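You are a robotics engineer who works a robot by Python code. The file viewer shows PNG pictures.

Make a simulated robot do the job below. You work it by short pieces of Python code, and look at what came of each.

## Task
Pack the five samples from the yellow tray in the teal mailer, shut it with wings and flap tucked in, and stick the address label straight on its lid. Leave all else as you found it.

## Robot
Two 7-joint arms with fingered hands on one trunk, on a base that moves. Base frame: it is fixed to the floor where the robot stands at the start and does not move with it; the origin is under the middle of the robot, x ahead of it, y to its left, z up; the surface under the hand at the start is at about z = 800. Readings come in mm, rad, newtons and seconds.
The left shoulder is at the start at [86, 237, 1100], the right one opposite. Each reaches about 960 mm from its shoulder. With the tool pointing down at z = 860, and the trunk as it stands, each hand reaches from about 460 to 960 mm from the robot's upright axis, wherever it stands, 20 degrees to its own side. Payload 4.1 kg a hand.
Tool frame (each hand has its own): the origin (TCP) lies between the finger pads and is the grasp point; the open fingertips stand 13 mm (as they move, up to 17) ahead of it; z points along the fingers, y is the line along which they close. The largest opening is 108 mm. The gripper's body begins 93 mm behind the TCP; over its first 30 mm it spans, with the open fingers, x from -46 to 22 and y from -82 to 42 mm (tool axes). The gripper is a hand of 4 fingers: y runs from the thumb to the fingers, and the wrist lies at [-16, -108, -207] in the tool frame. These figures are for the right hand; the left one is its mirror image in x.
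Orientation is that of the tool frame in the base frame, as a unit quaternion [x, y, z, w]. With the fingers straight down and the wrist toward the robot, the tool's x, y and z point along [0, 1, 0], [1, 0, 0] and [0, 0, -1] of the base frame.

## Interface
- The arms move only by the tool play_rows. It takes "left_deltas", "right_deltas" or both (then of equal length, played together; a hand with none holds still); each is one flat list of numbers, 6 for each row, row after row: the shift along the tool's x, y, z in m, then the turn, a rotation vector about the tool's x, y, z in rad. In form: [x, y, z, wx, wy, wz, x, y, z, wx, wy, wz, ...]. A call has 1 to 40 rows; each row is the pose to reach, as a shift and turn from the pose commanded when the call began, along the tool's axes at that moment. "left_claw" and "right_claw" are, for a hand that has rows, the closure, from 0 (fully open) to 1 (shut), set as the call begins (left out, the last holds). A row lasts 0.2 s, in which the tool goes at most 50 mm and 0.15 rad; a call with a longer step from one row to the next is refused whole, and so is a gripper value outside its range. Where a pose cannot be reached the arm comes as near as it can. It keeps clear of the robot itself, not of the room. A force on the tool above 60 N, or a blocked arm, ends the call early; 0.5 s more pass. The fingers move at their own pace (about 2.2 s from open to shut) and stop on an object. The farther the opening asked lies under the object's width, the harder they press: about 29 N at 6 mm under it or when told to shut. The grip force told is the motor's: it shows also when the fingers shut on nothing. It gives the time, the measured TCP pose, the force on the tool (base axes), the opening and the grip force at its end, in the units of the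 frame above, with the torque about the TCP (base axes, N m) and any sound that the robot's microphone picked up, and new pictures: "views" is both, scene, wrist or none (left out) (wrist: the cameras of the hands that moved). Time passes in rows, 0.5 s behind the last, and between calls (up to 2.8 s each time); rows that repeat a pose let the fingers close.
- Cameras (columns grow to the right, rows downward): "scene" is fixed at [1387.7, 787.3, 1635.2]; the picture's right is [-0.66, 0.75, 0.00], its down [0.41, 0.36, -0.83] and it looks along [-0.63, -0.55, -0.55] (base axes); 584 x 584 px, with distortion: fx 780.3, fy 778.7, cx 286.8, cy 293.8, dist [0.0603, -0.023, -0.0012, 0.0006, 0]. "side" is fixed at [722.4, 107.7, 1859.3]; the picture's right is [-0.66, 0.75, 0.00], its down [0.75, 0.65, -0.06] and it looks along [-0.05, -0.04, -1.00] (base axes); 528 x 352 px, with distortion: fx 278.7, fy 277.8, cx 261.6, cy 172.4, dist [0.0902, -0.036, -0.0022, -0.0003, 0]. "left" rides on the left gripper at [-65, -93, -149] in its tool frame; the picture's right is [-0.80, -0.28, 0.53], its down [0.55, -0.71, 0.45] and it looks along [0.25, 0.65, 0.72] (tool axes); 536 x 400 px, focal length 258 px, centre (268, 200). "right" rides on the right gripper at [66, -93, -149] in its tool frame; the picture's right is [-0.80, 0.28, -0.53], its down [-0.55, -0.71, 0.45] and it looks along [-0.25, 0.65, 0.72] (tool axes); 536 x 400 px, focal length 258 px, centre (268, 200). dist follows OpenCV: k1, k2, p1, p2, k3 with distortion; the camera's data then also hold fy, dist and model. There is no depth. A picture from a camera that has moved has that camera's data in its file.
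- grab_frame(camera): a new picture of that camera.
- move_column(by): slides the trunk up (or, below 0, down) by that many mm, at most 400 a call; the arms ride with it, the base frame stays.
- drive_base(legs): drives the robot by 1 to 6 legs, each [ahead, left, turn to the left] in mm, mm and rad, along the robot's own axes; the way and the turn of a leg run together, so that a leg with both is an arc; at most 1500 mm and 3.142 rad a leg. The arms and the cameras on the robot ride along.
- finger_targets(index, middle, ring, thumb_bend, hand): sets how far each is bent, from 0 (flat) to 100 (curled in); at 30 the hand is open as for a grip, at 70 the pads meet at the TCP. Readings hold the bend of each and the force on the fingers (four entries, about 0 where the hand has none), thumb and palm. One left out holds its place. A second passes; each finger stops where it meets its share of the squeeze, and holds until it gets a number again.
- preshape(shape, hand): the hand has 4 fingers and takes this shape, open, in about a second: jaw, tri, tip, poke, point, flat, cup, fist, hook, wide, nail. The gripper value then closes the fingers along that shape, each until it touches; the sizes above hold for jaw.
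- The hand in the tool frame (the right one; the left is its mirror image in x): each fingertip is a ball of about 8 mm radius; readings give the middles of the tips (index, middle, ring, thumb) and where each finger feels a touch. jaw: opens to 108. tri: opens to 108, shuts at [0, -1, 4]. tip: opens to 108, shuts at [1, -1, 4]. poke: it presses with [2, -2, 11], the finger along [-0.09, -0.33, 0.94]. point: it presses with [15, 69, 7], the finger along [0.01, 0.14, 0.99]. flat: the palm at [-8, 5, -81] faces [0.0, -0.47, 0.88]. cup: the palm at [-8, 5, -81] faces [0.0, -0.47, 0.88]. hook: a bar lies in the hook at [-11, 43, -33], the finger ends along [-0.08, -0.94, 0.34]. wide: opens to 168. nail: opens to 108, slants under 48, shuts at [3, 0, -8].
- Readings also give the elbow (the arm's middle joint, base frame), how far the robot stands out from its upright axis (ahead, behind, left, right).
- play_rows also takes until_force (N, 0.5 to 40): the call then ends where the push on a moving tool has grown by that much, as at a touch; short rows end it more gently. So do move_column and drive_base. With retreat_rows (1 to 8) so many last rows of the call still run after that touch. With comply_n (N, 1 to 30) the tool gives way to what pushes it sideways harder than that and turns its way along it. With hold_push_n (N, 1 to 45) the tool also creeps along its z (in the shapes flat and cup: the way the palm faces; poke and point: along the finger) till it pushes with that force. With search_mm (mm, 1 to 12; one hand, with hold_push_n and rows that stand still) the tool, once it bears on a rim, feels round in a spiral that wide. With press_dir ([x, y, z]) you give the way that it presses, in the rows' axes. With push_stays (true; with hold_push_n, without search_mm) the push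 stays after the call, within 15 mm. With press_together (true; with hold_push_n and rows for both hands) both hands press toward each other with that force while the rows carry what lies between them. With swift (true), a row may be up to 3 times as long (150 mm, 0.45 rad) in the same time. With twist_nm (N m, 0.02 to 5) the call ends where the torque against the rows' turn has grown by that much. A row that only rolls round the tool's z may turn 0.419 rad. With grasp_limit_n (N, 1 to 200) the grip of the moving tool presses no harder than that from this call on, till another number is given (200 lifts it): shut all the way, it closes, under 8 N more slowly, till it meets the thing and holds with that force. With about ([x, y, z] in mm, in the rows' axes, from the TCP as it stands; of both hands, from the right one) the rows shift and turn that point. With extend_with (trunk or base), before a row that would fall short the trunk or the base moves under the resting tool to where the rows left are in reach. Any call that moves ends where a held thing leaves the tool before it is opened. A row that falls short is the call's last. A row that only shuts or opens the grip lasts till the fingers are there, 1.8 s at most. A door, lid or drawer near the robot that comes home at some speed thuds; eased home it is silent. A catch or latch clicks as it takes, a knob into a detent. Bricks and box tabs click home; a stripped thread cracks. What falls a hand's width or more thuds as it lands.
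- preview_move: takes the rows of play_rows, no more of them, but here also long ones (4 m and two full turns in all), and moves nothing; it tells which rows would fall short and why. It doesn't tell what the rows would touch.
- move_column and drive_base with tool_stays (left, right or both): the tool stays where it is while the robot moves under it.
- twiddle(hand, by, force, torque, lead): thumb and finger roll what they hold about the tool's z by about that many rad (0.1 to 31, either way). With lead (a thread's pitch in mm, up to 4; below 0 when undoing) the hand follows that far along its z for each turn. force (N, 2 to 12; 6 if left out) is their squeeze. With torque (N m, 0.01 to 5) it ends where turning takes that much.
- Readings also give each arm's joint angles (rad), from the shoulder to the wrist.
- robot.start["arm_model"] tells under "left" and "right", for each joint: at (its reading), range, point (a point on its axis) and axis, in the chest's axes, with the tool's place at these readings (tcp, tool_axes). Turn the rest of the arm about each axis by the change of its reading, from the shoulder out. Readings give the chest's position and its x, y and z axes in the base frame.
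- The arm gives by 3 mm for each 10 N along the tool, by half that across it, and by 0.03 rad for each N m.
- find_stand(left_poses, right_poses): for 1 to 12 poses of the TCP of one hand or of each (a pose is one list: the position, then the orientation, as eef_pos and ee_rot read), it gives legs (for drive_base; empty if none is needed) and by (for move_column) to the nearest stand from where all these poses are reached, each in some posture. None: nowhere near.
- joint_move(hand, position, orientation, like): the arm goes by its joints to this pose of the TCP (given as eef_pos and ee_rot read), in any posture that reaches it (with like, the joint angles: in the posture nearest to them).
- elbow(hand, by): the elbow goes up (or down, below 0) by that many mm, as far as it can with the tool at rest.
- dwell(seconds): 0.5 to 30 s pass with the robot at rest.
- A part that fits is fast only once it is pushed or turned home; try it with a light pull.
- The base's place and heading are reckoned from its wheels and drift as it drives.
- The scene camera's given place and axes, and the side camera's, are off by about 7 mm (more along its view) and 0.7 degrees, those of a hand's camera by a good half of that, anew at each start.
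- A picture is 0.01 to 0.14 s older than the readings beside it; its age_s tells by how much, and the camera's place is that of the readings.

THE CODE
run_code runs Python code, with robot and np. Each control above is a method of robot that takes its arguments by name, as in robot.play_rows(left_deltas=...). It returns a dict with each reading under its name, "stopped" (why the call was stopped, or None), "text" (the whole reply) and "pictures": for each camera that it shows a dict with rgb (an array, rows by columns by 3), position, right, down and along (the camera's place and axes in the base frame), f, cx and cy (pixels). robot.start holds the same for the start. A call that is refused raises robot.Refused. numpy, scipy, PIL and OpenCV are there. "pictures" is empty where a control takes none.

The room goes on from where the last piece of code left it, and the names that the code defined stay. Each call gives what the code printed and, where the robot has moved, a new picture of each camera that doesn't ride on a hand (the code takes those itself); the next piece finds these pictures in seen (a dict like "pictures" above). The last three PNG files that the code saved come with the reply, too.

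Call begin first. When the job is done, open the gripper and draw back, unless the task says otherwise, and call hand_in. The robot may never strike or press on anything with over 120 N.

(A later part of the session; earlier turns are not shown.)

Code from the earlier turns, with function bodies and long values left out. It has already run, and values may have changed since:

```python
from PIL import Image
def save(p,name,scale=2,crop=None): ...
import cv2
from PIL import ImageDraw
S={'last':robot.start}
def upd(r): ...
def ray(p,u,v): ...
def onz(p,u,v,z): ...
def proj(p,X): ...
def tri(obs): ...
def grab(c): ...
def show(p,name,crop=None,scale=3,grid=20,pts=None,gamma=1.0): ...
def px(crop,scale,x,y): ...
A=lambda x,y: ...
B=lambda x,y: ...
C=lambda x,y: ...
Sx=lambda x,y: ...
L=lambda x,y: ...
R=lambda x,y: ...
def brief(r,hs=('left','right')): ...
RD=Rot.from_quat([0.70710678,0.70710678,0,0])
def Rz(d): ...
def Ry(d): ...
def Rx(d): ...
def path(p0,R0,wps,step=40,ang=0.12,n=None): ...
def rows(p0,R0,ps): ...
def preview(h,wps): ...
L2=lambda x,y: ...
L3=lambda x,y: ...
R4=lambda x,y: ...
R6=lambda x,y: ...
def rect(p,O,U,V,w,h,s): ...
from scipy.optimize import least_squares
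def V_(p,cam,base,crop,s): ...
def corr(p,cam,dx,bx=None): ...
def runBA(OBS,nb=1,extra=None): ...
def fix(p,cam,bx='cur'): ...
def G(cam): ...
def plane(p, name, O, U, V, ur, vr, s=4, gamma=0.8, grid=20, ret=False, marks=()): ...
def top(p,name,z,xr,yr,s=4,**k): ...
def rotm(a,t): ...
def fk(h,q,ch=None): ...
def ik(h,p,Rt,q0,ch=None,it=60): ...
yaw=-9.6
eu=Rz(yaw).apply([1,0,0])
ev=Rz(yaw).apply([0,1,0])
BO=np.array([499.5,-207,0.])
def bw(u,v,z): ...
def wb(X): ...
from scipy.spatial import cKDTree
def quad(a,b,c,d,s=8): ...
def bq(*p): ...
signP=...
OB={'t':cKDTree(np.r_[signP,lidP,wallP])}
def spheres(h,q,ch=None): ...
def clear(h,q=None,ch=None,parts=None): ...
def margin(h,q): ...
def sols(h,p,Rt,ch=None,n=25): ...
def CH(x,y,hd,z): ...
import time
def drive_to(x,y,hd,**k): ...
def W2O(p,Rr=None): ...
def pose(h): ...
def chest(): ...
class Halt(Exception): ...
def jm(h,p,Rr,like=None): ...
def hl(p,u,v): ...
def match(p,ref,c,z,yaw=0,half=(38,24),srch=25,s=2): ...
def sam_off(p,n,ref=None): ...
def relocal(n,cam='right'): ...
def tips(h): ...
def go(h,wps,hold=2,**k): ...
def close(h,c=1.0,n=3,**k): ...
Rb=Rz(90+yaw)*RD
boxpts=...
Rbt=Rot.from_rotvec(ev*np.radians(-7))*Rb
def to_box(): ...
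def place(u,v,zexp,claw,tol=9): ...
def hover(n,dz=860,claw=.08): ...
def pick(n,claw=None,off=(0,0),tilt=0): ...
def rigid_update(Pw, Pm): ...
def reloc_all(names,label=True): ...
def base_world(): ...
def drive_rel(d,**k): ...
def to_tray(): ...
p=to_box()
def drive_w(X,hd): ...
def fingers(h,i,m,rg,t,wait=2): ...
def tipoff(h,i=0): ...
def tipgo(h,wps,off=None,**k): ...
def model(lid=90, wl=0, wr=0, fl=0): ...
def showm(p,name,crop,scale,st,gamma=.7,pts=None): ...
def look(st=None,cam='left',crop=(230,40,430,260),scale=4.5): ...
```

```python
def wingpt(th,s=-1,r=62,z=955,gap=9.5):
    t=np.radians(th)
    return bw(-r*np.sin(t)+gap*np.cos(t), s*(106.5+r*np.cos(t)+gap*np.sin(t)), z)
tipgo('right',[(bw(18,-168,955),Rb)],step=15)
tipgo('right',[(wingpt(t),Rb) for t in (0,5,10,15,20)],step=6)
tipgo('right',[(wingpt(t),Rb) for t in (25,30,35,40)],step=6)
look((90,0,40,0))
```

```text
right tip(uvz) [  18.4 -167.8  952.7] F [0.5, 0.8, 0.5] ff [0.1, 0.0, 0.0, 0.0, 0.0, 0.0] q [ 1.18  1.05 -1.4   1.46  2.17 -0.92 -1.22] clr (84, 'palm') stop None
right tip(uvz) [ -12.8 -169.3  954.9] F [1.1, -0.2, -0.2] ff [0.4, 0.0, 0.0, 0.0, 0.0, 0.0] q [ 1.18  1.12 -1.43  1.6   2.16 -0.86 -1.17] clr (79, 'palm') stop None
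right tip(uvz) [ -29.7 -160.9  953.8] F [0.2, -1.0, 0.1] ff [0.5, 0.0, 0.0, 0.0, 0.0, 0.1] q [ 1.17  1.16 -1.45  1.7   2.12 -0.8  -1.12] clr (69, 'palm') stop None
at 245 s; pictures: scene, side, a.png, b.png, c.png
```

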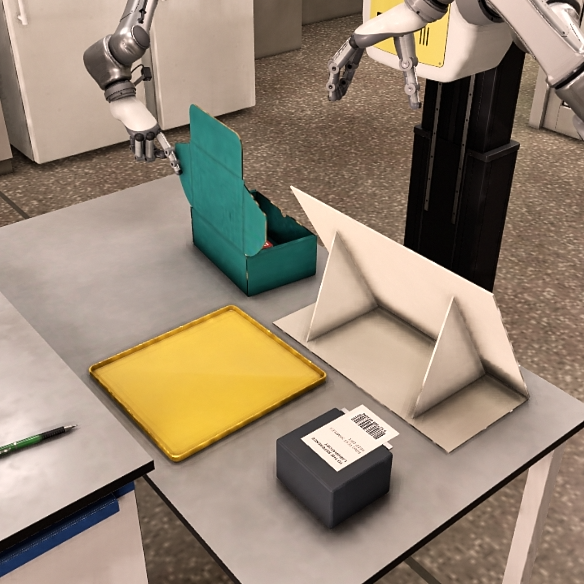

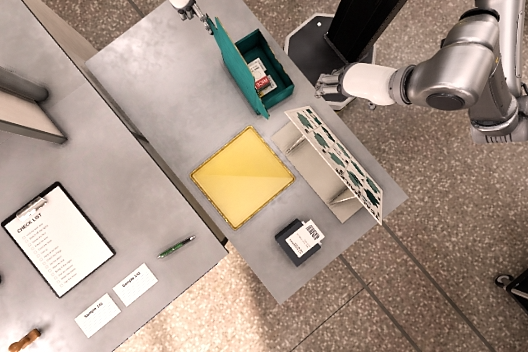

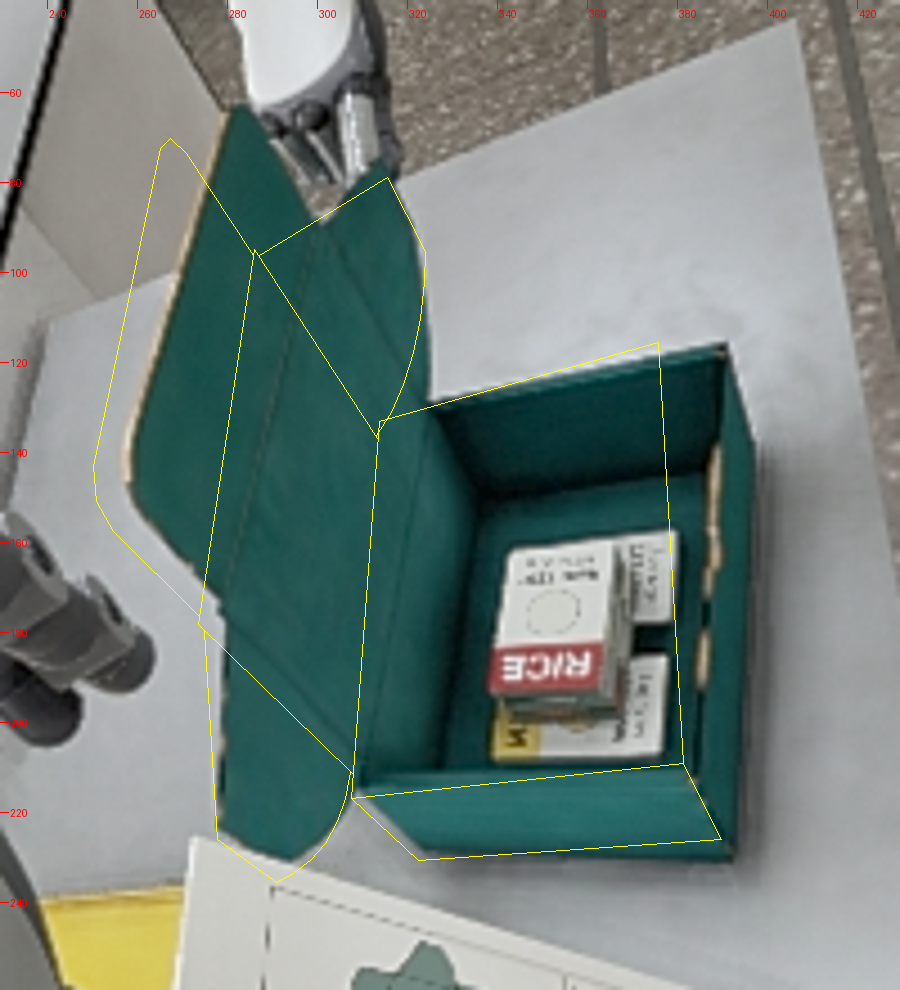

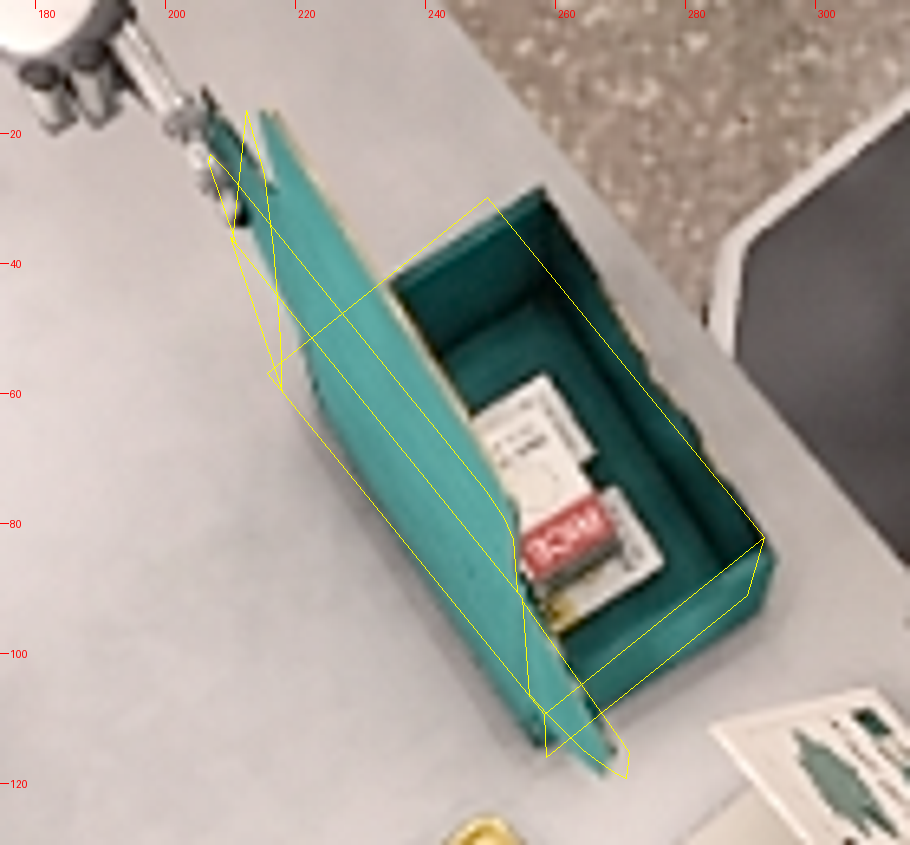

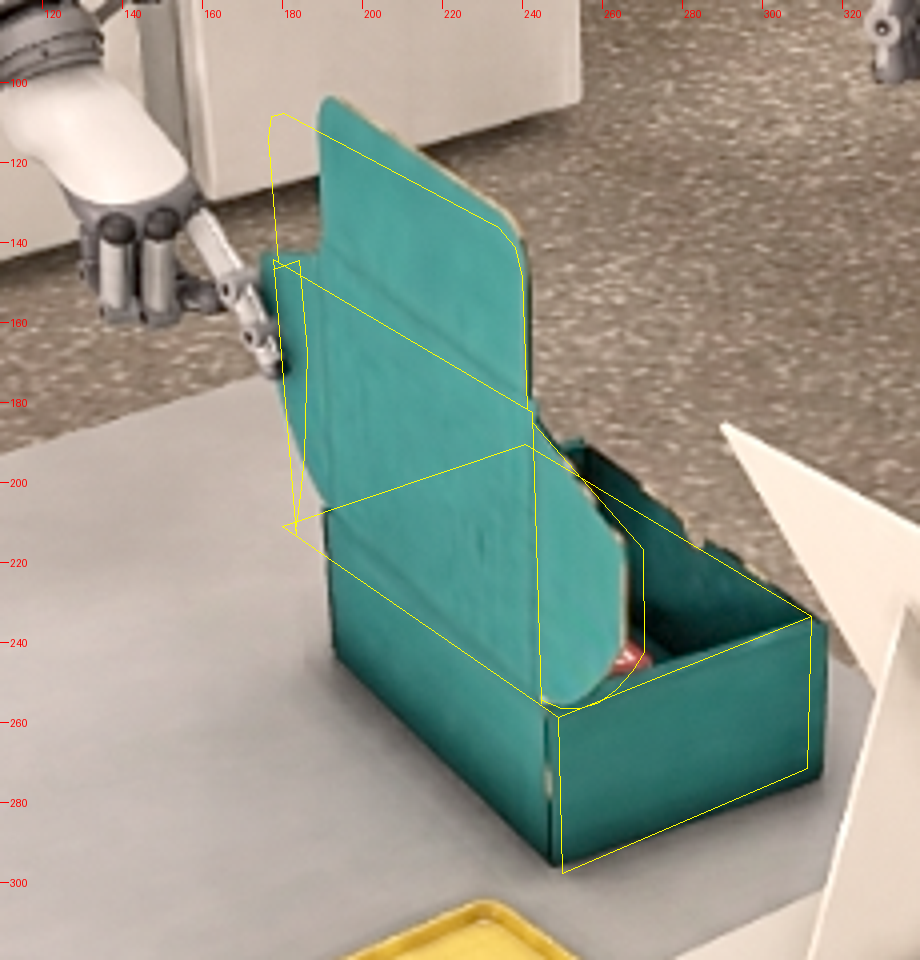

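```python
tipgo('right',[(bw(15,-200,965),Rb)],step=15)
BO0=BO.copy();yaw0=yaw;eu0=eu.copy();ev0=ev.copy()
def setbox(x,y,yw):
    global BO,yaw,eu,ev,Rb
    BO=np.array([x,y,0.]);yaw=yw;eu=Rz(yaw).apply([1,0,0]);ev=Rz(yaw).apply([0,1,0]);Rb=Rz(90+yaw)*RD
def tealmask(p):
    a=np.asarray(p['rgb']).astype(float); r_,g_,b_=a[...,0],a[...,1],a[...,2]
    return ((g_+b_)/2-r_)/((g_+b_)/2+r_+12)
def polys(par):
    x,y,yw,lid,wl,wr,fl=par
    sv=(BO.copy(),yaw); setbox(x,y,yw)
    M=model(lid,wl,wr,fl)[:4]
    c=[bw(u,v,z) for z in(799.5,887) for u,v in((1.5,119),(-153,119),(-153,-119),(1.5,-119))]
    setbox(sv[0][0],sv[0][1],sv[1]); return M,np.array(c)
def rend(p,par,roi,s=4):
    M,c=polys(par); im=np.zeros(((roi[3]-roi[1])*s,(roi[2]-roi[0])*s),np.uint8)
    f=lambda X:np.round(((proj(p,X)+.5-roi[:2])*s-.5)*16).astype(np.int32)
    cv2.fillConvexPoly(im,cv2.convexHull(f(c)),255,cv2.LINE_8,4)
    for l in M: cv2.fillPoly(im,[f(l)],255,cv2.LINE_8,4)
    return cv2.resize(im,(roi[2]-roi[0],roi[3]-roi[1]),interpolation=cv2.INTER_AREA)/255.
ST=[90.,0.,0.,0.]
def fitbox(free=(0,1,2,3,4,5,6),init=None,cams=('scene','side'),apply=True):
    global ST
    par0=np.array([BO[0],BO[1],yaw]+list(ST),float)
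    if init:
        for k,v in init.items(): par0[k]=v
    data=[]
    for c in cams:
        p=G(c);M,cc=polys(par0);q=proj(p,np.vstack(M+[cc]));H,W=p['rgb'].shape[:2]
        roi=np.array([max(0,q[:,0].min()-25),max(0,q[:,1].min()-25),min(W,q[:,0].max()+25),min(H,q[:,1].max()+25)]).astype(int)
        t=tealmask(p)[roi[1]:roi[3],roi[0]:roi[2]]
        data.append((p,roi,np.clip((t-0.02)/0.2,0,1)))
    free=list(free);par=par0.copy()
    for sig in (3,1.2):
        def res(v):
            q=par.copy();q[free]=v;o=[]
            for p,roi,m in data:
                e=rend(p,q,roi)-m; o.append(cv2.GaussianBlur(e,(0,0),sig).ravel()[::2])
            return np.concatenate(o+[(v-par0[free])*.02])
        def jac(v):
            J=[]
            for i in range(len(v)):
                d=np.zeros(len(v));d[i]=[1,1,.5,1,2,2,2][free[i]];J.append((res(v+d)-res(v-d))/(2*d[i]))
            return np.array(J).T
        s=least_squares(res,par[free],jac,loss='cauchy',f_scale=.3,max_nfev=15);par[free]=s.x
    print('fit x,y,yaw,lid,wl,wr,fl',par.round(1))
    if apply: setbox(*par[:3]); ST=list(par[3:])
    return par
t0=time.time();fitbox(init={0:484,2:-16});print(time.time()-t0)
look(ST)
```

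```text
right tip(uvz) [  11.6 -197.7  965.4] F [0.1, -0.4, -0.1] ff [0.0, 0.0, 0.1, 0.1, 0.1, 0.0] q [ 1.15  1.1  -1.37  1.45  2.2  -0.97 -1.28] clr (114, 'palm') stop None
fit x,y,yaw,lid,wl,wr,fl [ 483.8 -209.5  -17.1   88.8   -1.1    1.7   -0.6]
3.3217899799346924
at 247 s; pictures: scene, side, a.png, b.png, c.png
```

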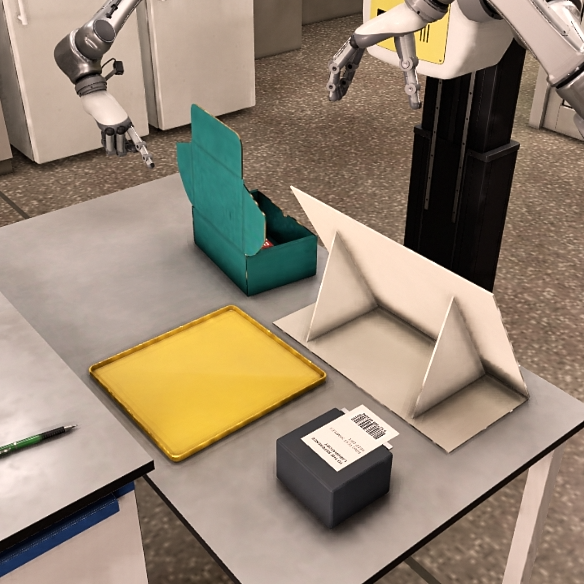

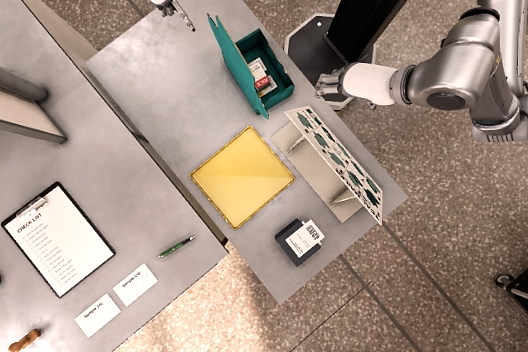

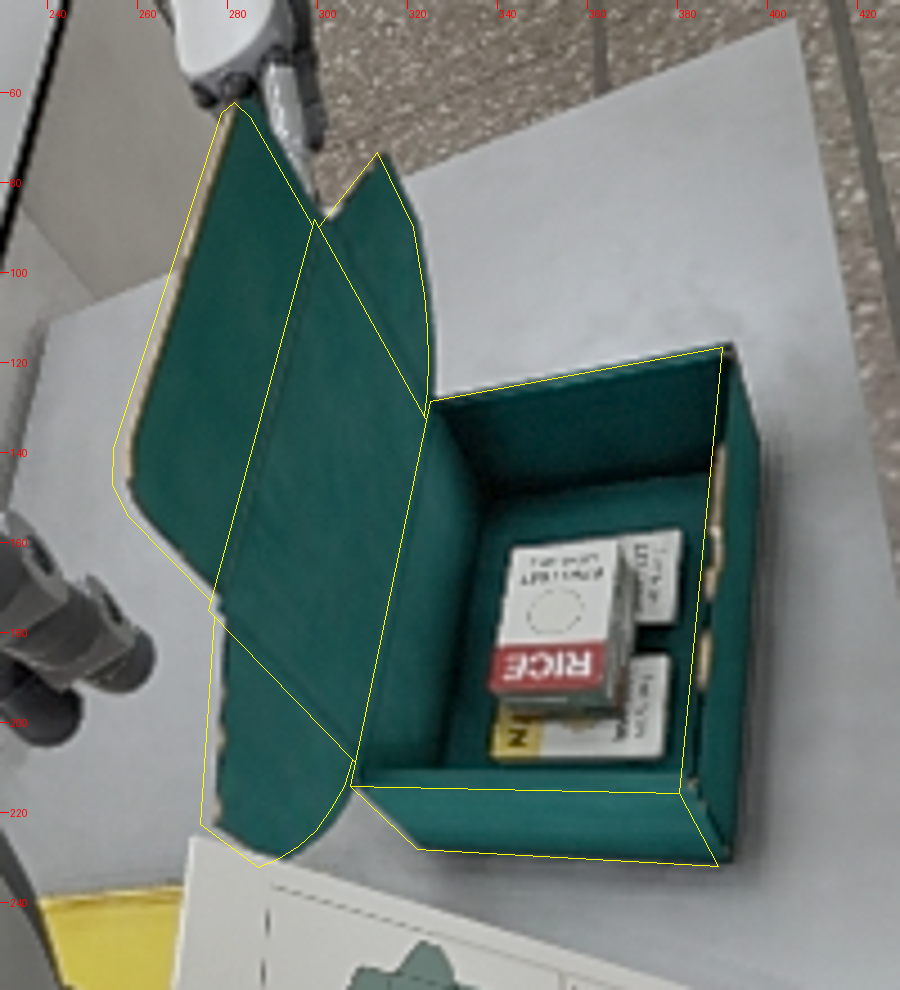

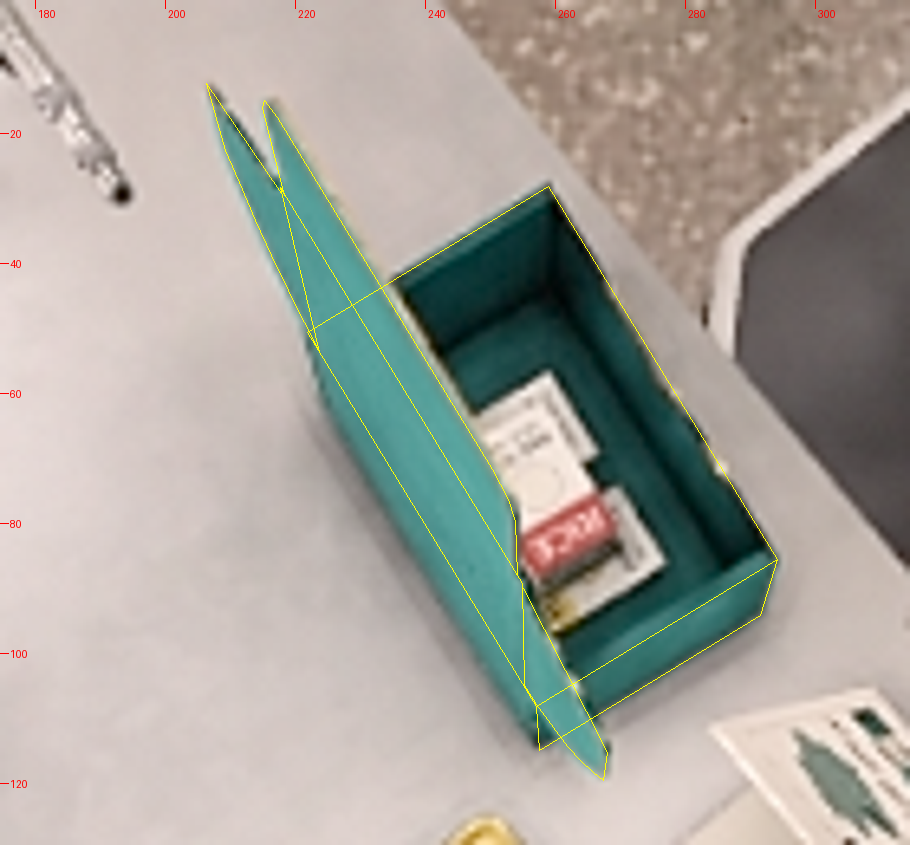

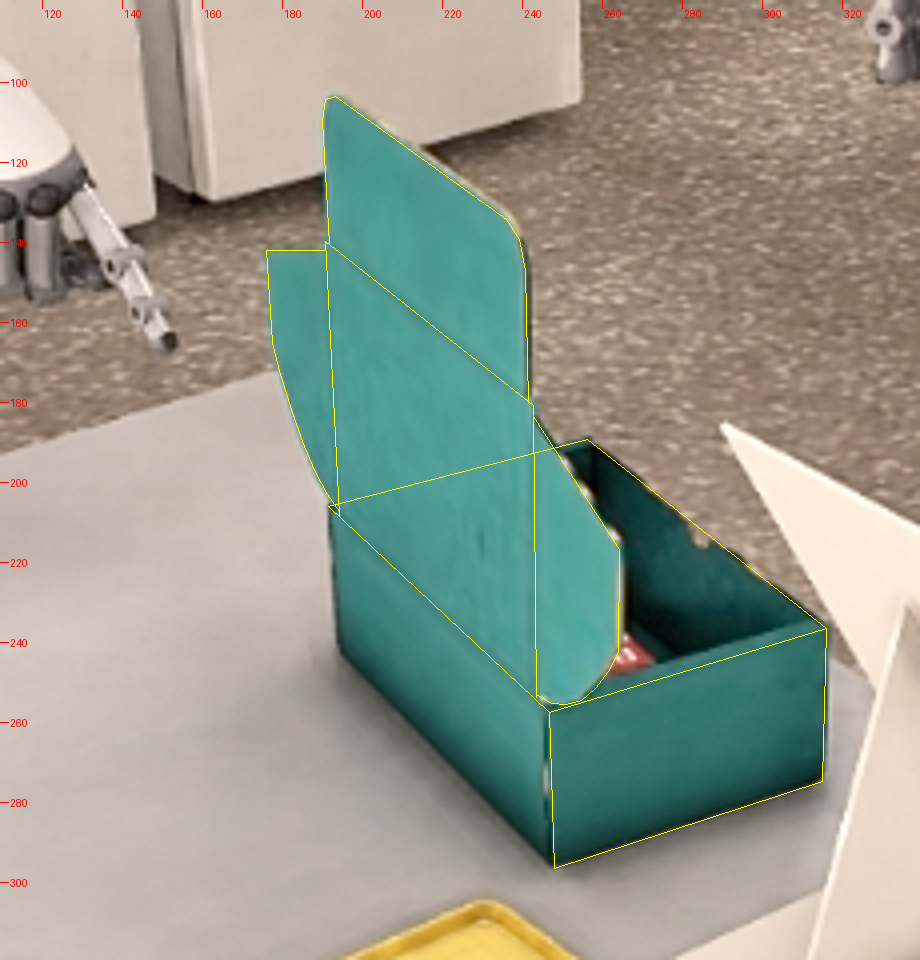

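```python
def polypts(l,s=8):
    c=l.mean(0); return np.vstack([quad(c,c,l[i],l[(i+1)%len(l)],s) for i in range(len(l))])
def obst(box=True):
    P=[signP]
    if box:
        P+=[polypts(l) for l in model(*ST)[:4]]
        P+=[bq((0,119,800),(0,-119,800),(0,-119,888),(0,119,888)),bq((-153,119,800),(-153,-119,800),(-153,-119,888),(-153,119,888)),bq((0,114,800),(-153,114,800),(-153,114,888),(0,114,888)),bq((0,-114,800),(-153,-114,800),(-153,-114,888),(0,-114,888))]
    OB['t']=cKDTree(np.vstack(P))
obst()
tipgo('right',[(bw(40,-260,1000),None)],step=25)
Rl=Rz(yaw)*RD
go('left',[(bw(-170,150,1120),Rz(-40)*RD),(bw(-152,45,1000),Rl)],claw=0.62)
go('left',[(bw(-152,45,925),Rl)],step=20)
p=G('left'); showm(p,'a.png',(0,0,536,400),2.2,ST,pts=np.r_[tips('left'),tips('left')*[1,1,0]+[0,0,887]])
print(S['last']['left_fingertips'])
plane(p,'b.png',bw(0,0,887),ev,eu,(150,-150),(20,-200),3.6,gamma=.7)
```

```text
right tip(uvz) [  40.8 -259.6 1002.2] F [0.6, -0.6, 0.1] ff [0.0, 0.0, 0.0, 0.0, 0.0, 0.0] q [ 1.16  1.25 -1.34  1.47  2.28 -1.07 -1.37] clr (192, 'palm') stop None
left hand would fall short: row 3, 4, 5, 6, 7, 8, 9, 10, 11, 12 (row 3: joint 4 at its end (1 is at the shoulder); short by 20.0 mm and 0.07 rad; another posture of the arm reaches the last pose; with extend_with the robot looks for a place from which the rows are in reach)
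left fingertips at the last pose, as now bent (base frame): [[410.0, -130.0, 997.0], [415.0, -112.0, 997.0], [420.0, -95.0, 1001.0], [296.0, -83.0, 998.0]]
Traceback (most recent call last):
  File "code45", line 13, in <module>
    go('left',[(bw(-170,150,1120),Rz(-40)*RD),(bw(-152,45,1000),Rl)],claw=0.62)
    ~~^^^^^^^^^^^^^^^^^^^^^^^^^^^^^^^^^^^^^^^^^^^^^^^^^^^^^^^^^^^^^^^^^^^^^^^^^
  File "code23", line 3, in go
    def go(h,wps,hold=2,**k): return _go(h,wps,hold=hold,**k)
                                     ~~~^^^^^^^^^^^^^^^^^^^^^
  File "code16", line 17, in go
    if 'every row is in reach' not in t: print(t); raise Halt('preview')
                                                   ^^^^^^^^^^^^^^^^^^^^^
Halt: preview
at 248 s; pictures: scene, side
```

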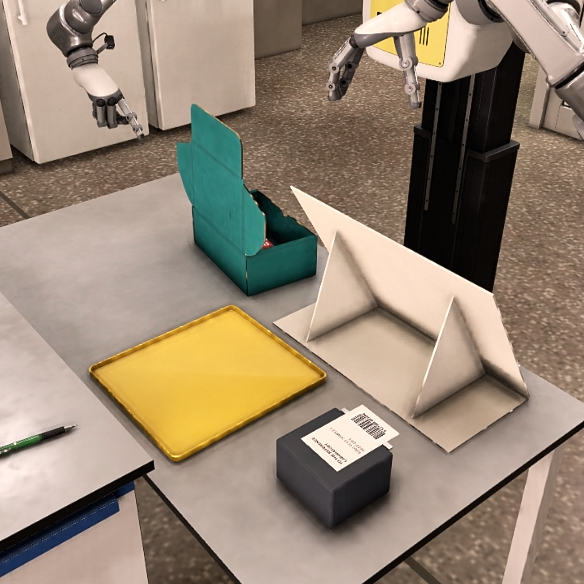

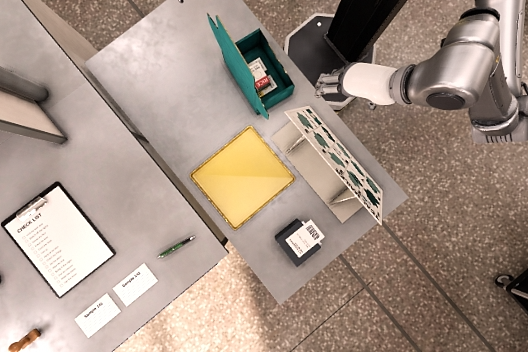

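```python
go('left',[(bw(-140,90,1130),Rz(-75)*RD),(bw(-135,50,1010),Rz(-60)*RD),(bw(-145,45,955),Rl)],claw=0.62)
go('left',[(bw(-152,45,925),Rl)],step=20)
p=G('left'); showm(p,'a.png',(0,0,536,400),2.2,ST,pts=np.r_[tips('left'),tips('left')*[1,1,0]+[0,0,887]])
print(S['last']['left_fingertips'])
plane(p,'b.png',bw(0,0,887),ev,eu,(150,-150),(20,-200),3.6,gamma=.7)
```

```text
left p [ 361.6 -124.1  955. ] err [ 3.1 -0.3  0. ] [-0.3 -0.  -0.1] F [0.0, 0.5, 0.4] open 39.9 grip 0.1 ff [0.0, 0.0, 0.0, 0.1, 0.0, 0.0] q [ 0.4   0.38 -0.94  2.33  0.01 -1.84  0.99] clr (130, 'palm') stop: None
left p [ 351.9 -119.9  925.2] err [0.1 1.8 0.2] [-0.  -0.2  0.4] F [-0.3, -0.3, -1.1] open 39.9 grip 0.0 ff [0.1, 0.0, 0.1, 0.0, 0.0, 0.1] q [ 0.34  0.4  -0.98  2.3  -0.04 -1.77  1.  ] clr (104, 'palm') stop: None
[[-8.7, 28.1, 3.5], [9.9, 28.8, 5.1], [27.0, 28.9, -0.3], [1.5, -29.0, 2.8]]
at 254 s; pictures: scene, side, a.png, b.png
```

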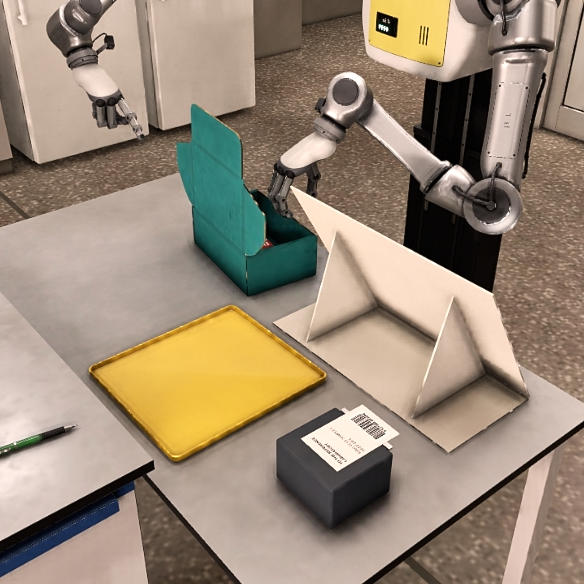

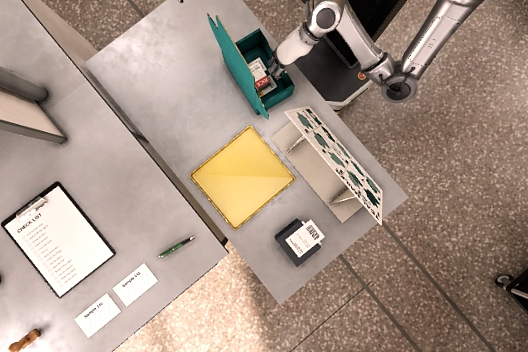

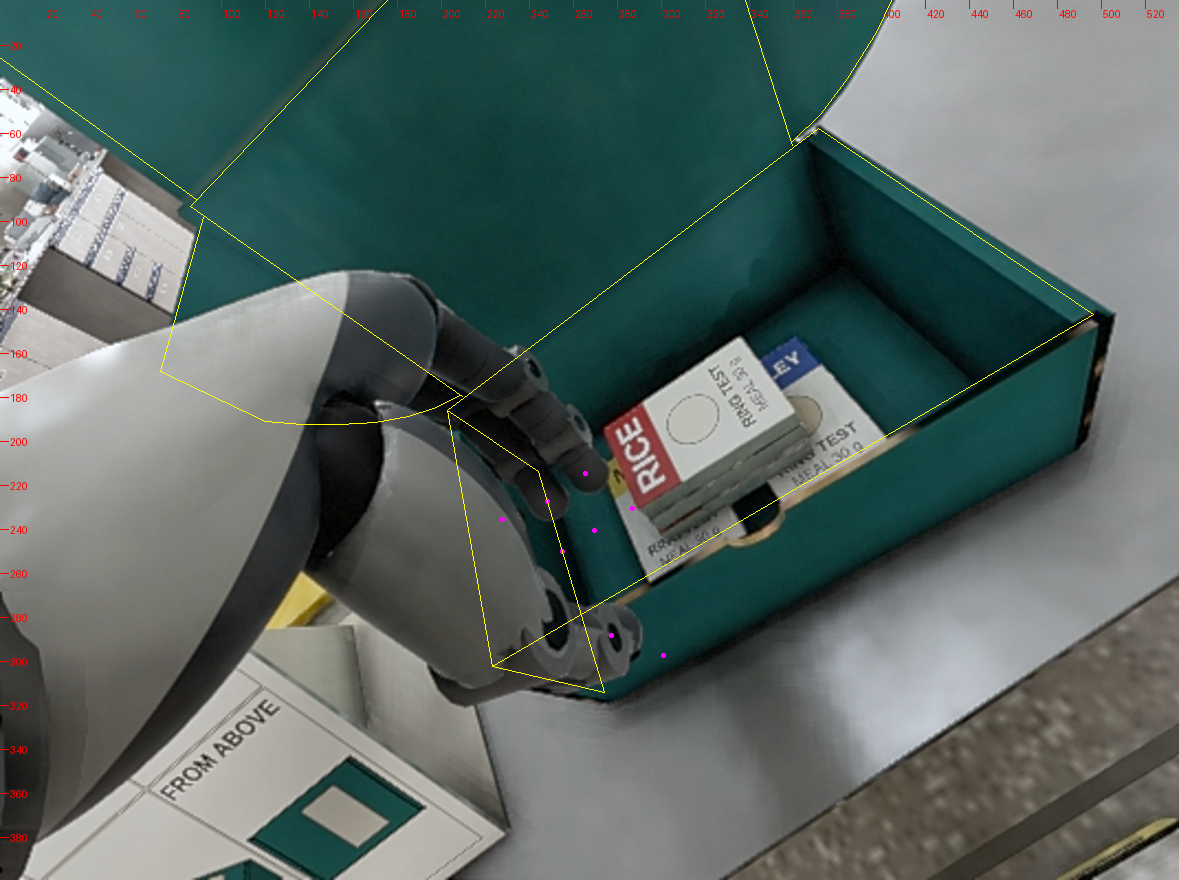

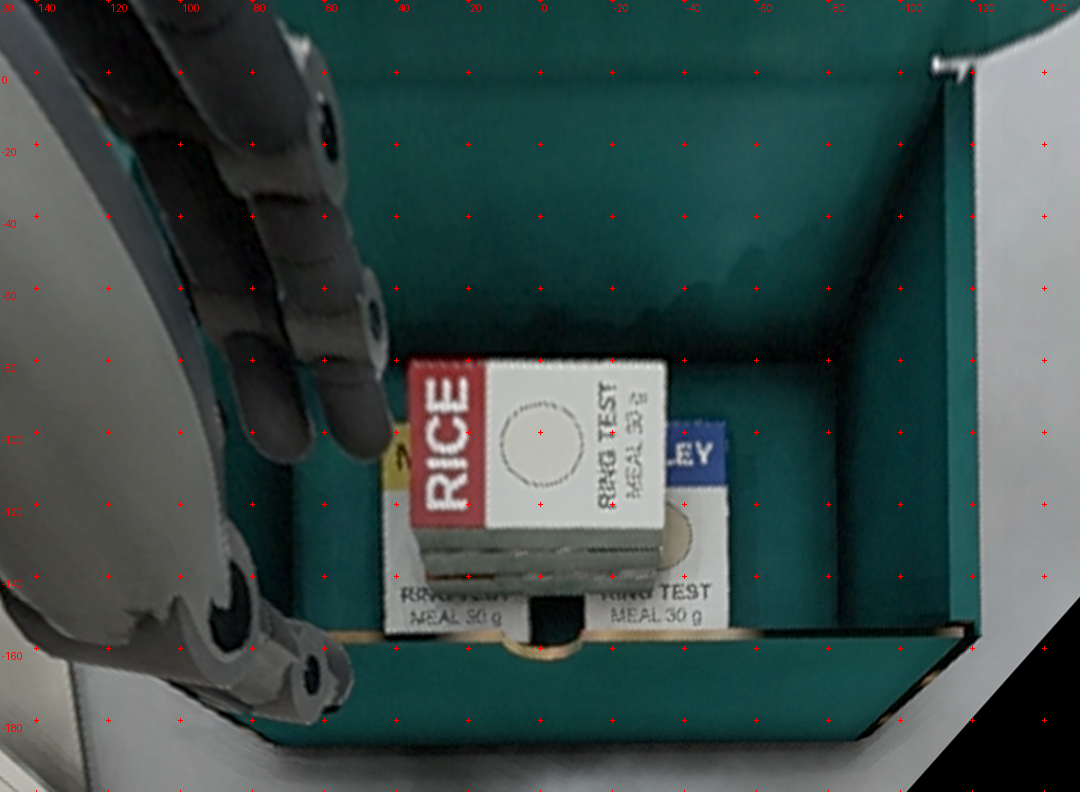

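```python
print(S['last']['left_elbow'])
r=upd(robot.elbow(hand='left',by=220)); print(r['left_elbow'],r['left_joint angles'],r['stopped'])
go('left',[(bw(-154.5,45,866),Rl)],step=10,until_force=2)
close('left',1.0,n=4,grasp_limit_n=20)
print(S['last']['left_fingertips'])
fitbox(free=(0,1,2),apply=False)
p=G('left'); showm(p,'a.png',(0,0,536,400),2.2,ST,pts=tips('left'))
```

```text
[149.9, 219.7, 965.7]
[330.7, 264.8, 1176.8] [1.045, 0.754, -1.707, 2.379, 0.243, -1.567, 1.868] None
left p [ 351.1 -122.8  865.6] err [ 1.6 -1.8 -0.4] [ 0.2  0.1 -0.7] F [-0.8, -1.0, 0.3] open 39.9 grip 0.1 ff [0.1, 0.0, 0.1, 0.1, 0.0, 0.0] q [ 0.96  0.71 -1.76  2.24  0.13 -1.47  1.86] clr (47, 'palm') stop: None
left claw 1.0 p [ 351.3 -122.5  865.3] open 0.0 grip 20.5 ff [15.4, 3.7, 3.2, 0.1, 22.0, 0.0] F [0.1, 0.2, 0.0] stop None
[[-12.5, 1.6, 4.6], [10.2, 2.5, 3.3], [28.5, 2.2, 0.4], [-1.3, -11.0, 2.6]]
fit x,y,yaw,lid,wl,wr,fl [ 485.1 -209.6  -17.1   88.8   -1.1    1.7   -0.6]
at 261 s; pictures: scene, side, a.png
```

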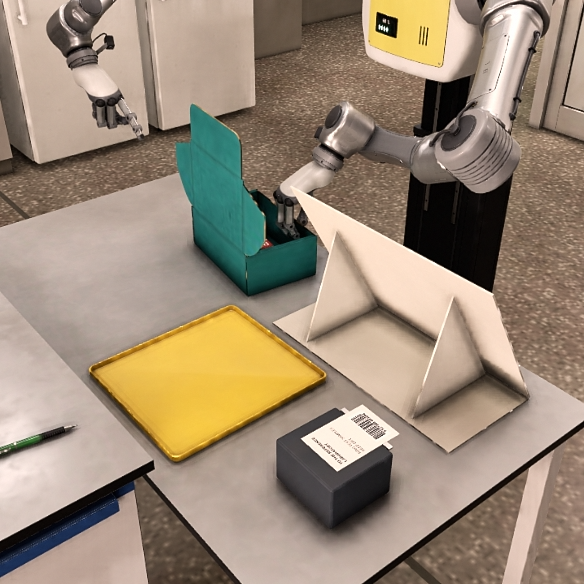

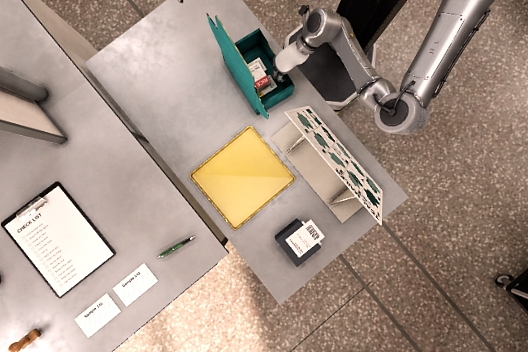

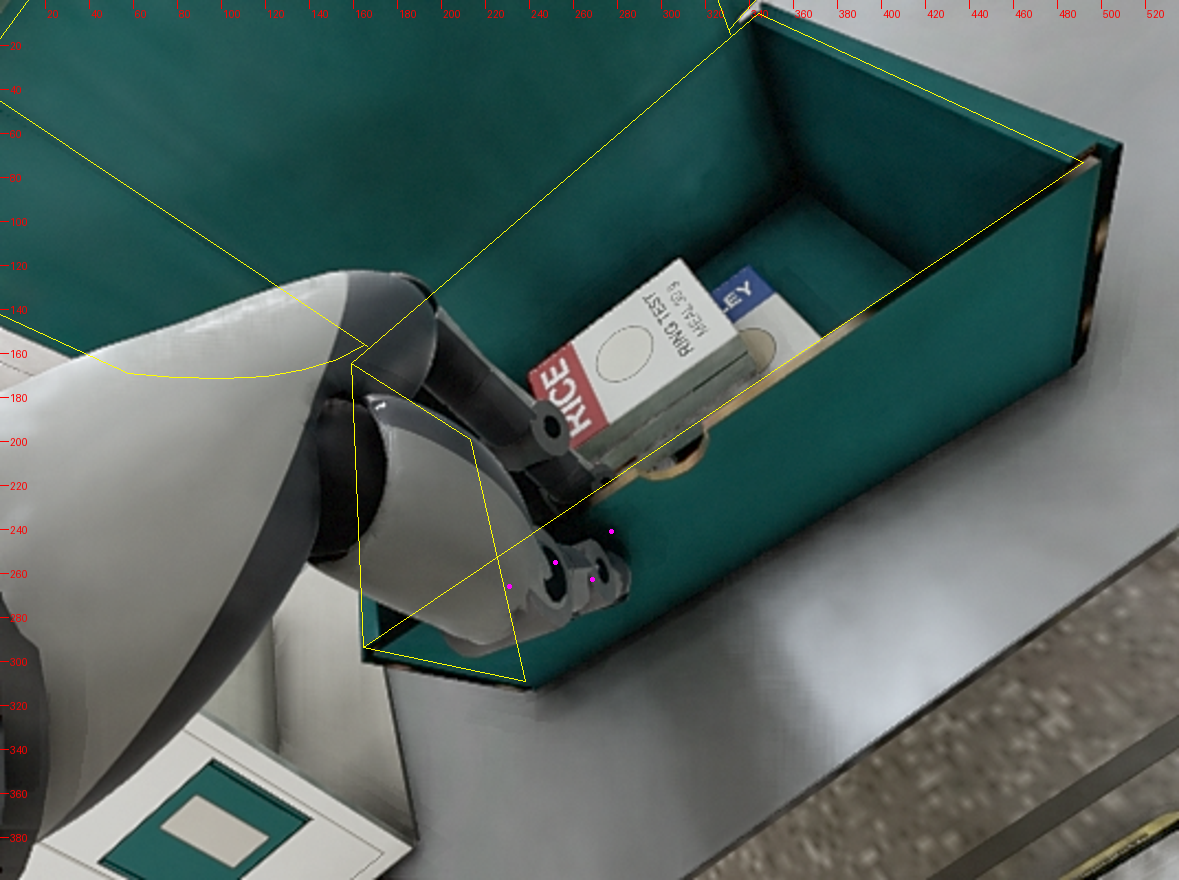

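```python
setbox(485.1,-209.6,-17.1)
tipgo('right',[(bw(25,-200,965),Rb),(bw(18,-170,955),Rb)],step=15)
for a_,b_ in((0,15),(15,30),(30,45)):
    tipgo('right',[(wingpt(t,r=64),Rb) for t in np.linspace(a_,b_,4)],step=6)
fitbox(init={5:45})
def look(st=None,cam='left',crop=(0,0,536,400),scale=2):
    showm(G(cam),'a.png',crop,scale,st)
    showm(G('side'),'b.png',(160,0,315,140),6.5,st)
    showm(G('scene'),'c.png',(90,80,340,330),4,st)
look(ST)
```

```text
right tip(uvz) [  18.9 -169.7  955.5] F [-0.1, -0.5, -0.3] ff [0.0, 0.0, 0.0, 0.0, 0.0, 0.0] q [ 1.15  1.2  -1.46  1.74  2.07 -0.73 -1.  ] clr (90, 'palm') stop None
right tip(uvz) [  -7.6 -172.8  952.3] F [0.9, 0.4, 0.6] ff [0.7, 0.0, 0.0, 0.1, 0.1, 0.0] q [ 1.15  1.25 -1.5   1.84  2.02 -0.66 -0.95] clr (81, 'palm') stop None
right tip(uvz) [ -25.4 -164.5  956.8] F [0.2, -0.7, 1.7] ff [1.4, 0.0, 0.0, 0.0, 0.0, 0.0] q [ 1.15  1.27 -1.52  1.91  1.97 -0.62 -0.88] clr (73, 'palm') stop None
right tip(uvz) [ -37.1 -159.3  954.9] F [1.2, -1.2, 0.9] ff [2.2, 0.0, 0.1, 0.1, 0.0, 0.0] q [ 1.15  1.28 -1.54  1.96  1.93 -0.6  -0.83] clr (68, 'palm') stop None
fit x,y,yaw,lid,wl,wr,fl [ 474.9 -221.   -22.1   82.5    0.7   37.1    5.2]
at 269 s; pictures: scene, side, a.png, b.png, c.png
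```

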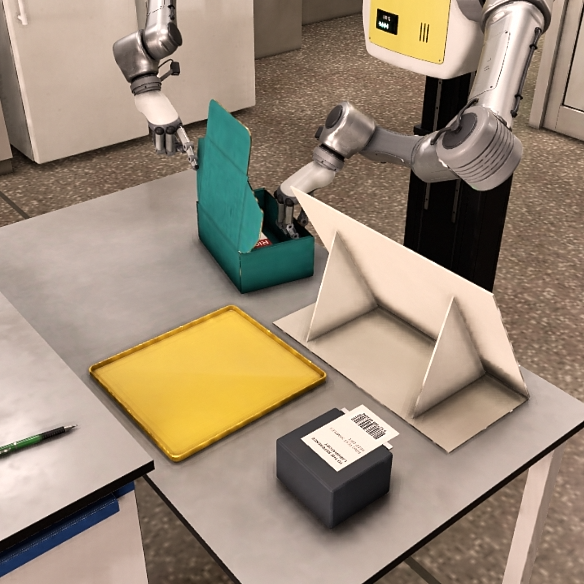

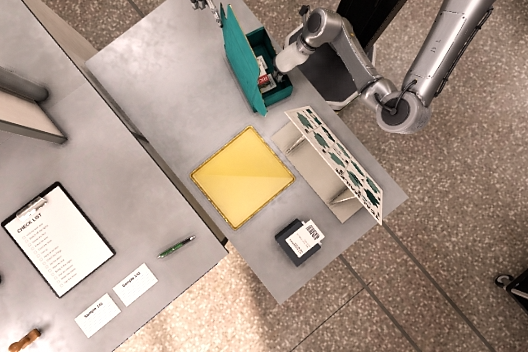

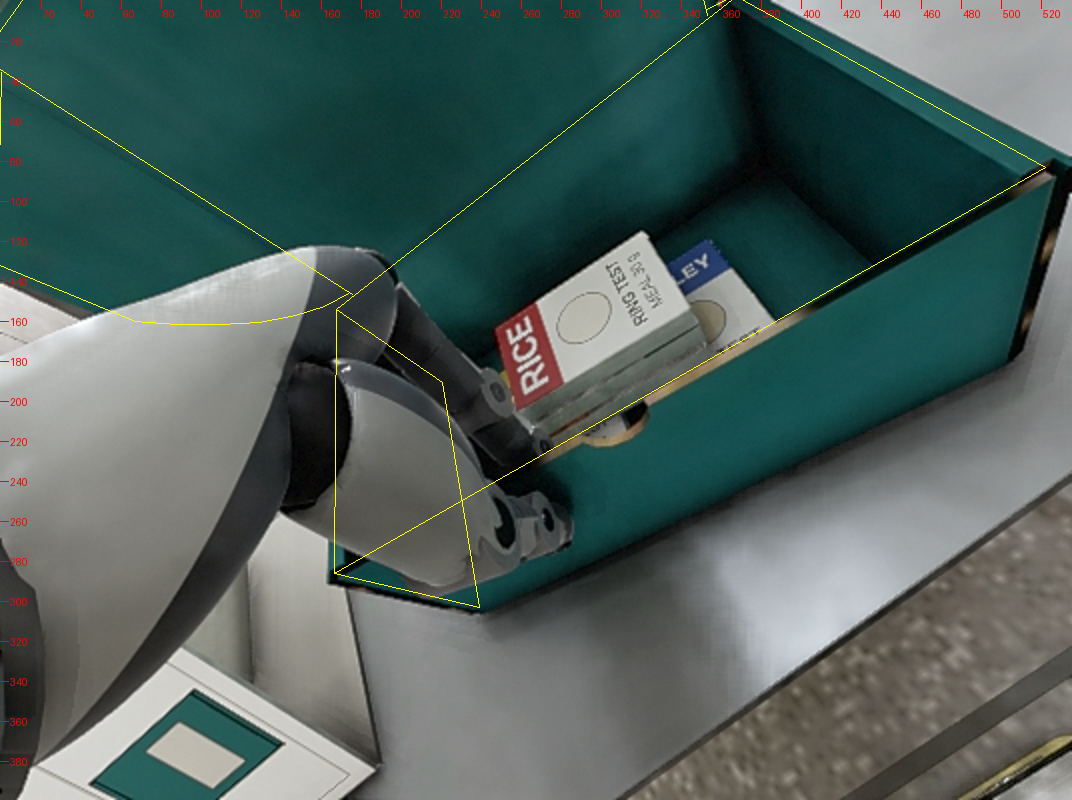

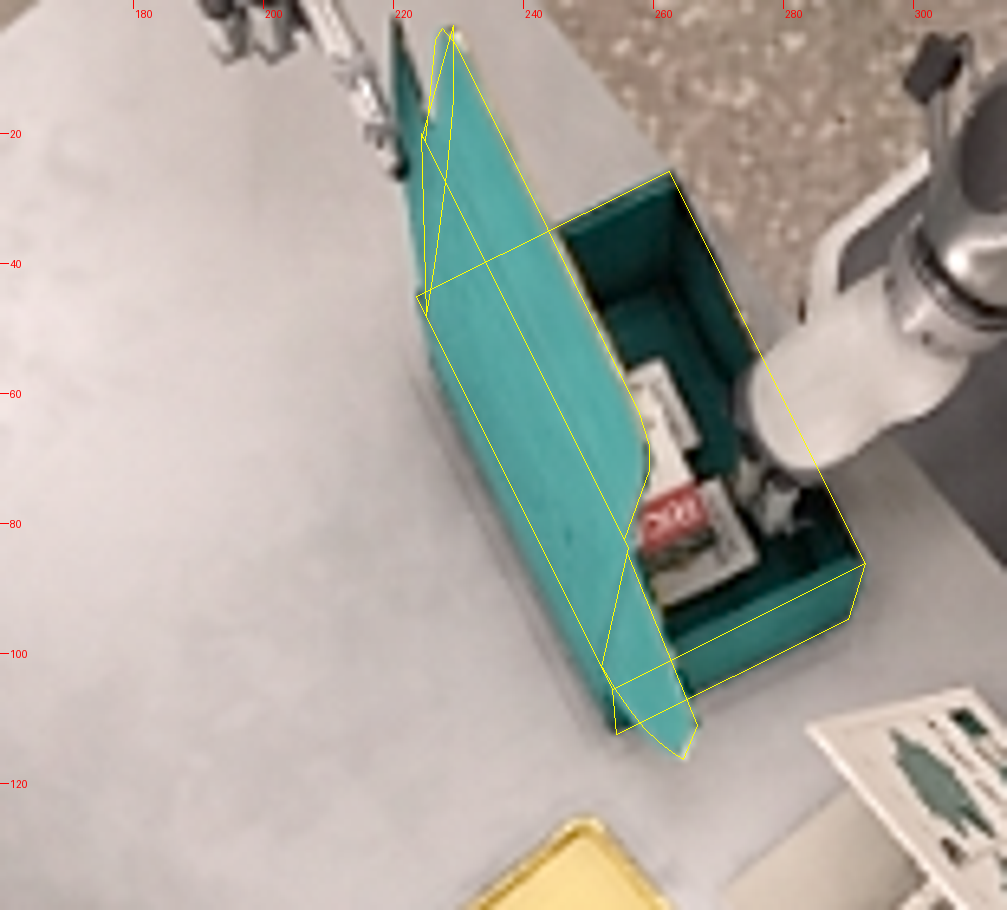

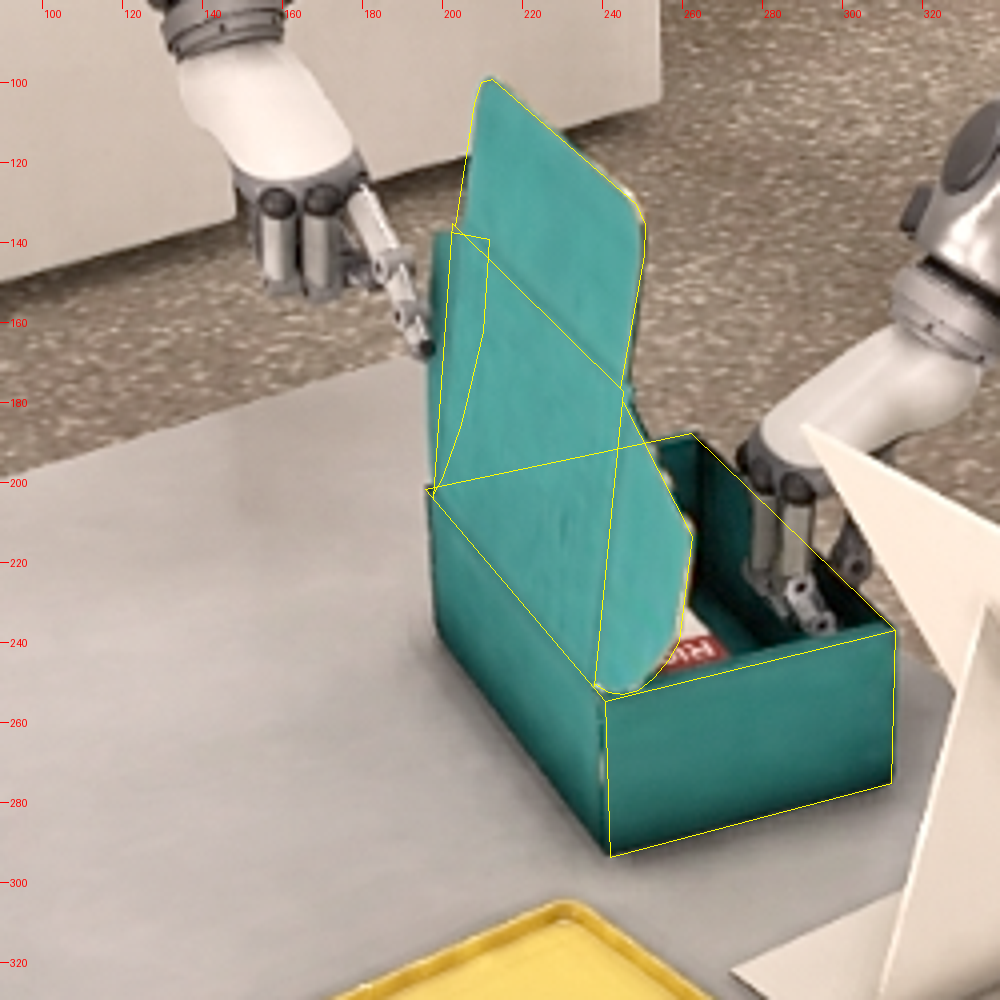

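```python
fitbox(init={5:12})
print(wb(tips('right')[0]))
tipgo('right',[(bw(30,-190,960),None)],step=10)
fitbox(init={5:3,3:88})
look(ST)
```

```text
fit x,y,yaw,lid,wl,wr,fl [ 473.9 -221.7  -22.8   81.    -0.5   13.2   -0.6]
[ -15.47 -146.7   954.9 ]
right tip(uvz) [  29.6 -186.4  960.5] F [0.7, 0.1, 0.1] ff [0.0, 0.0, 0.0, 0.0, 0.0, 0.0] q [ 1.1   1.27 -1.43  1.76  2.1  -0.75 -1.07] clr (118, 'palm') stop None
fit x,y,yaw,lid,wl,wr,fl [ 477.3 -219.9  -21.4   88.7   -1.2    3.2   -0.9]
at 272 s; pictures: scene, side, a.png, b.png, c.png
```

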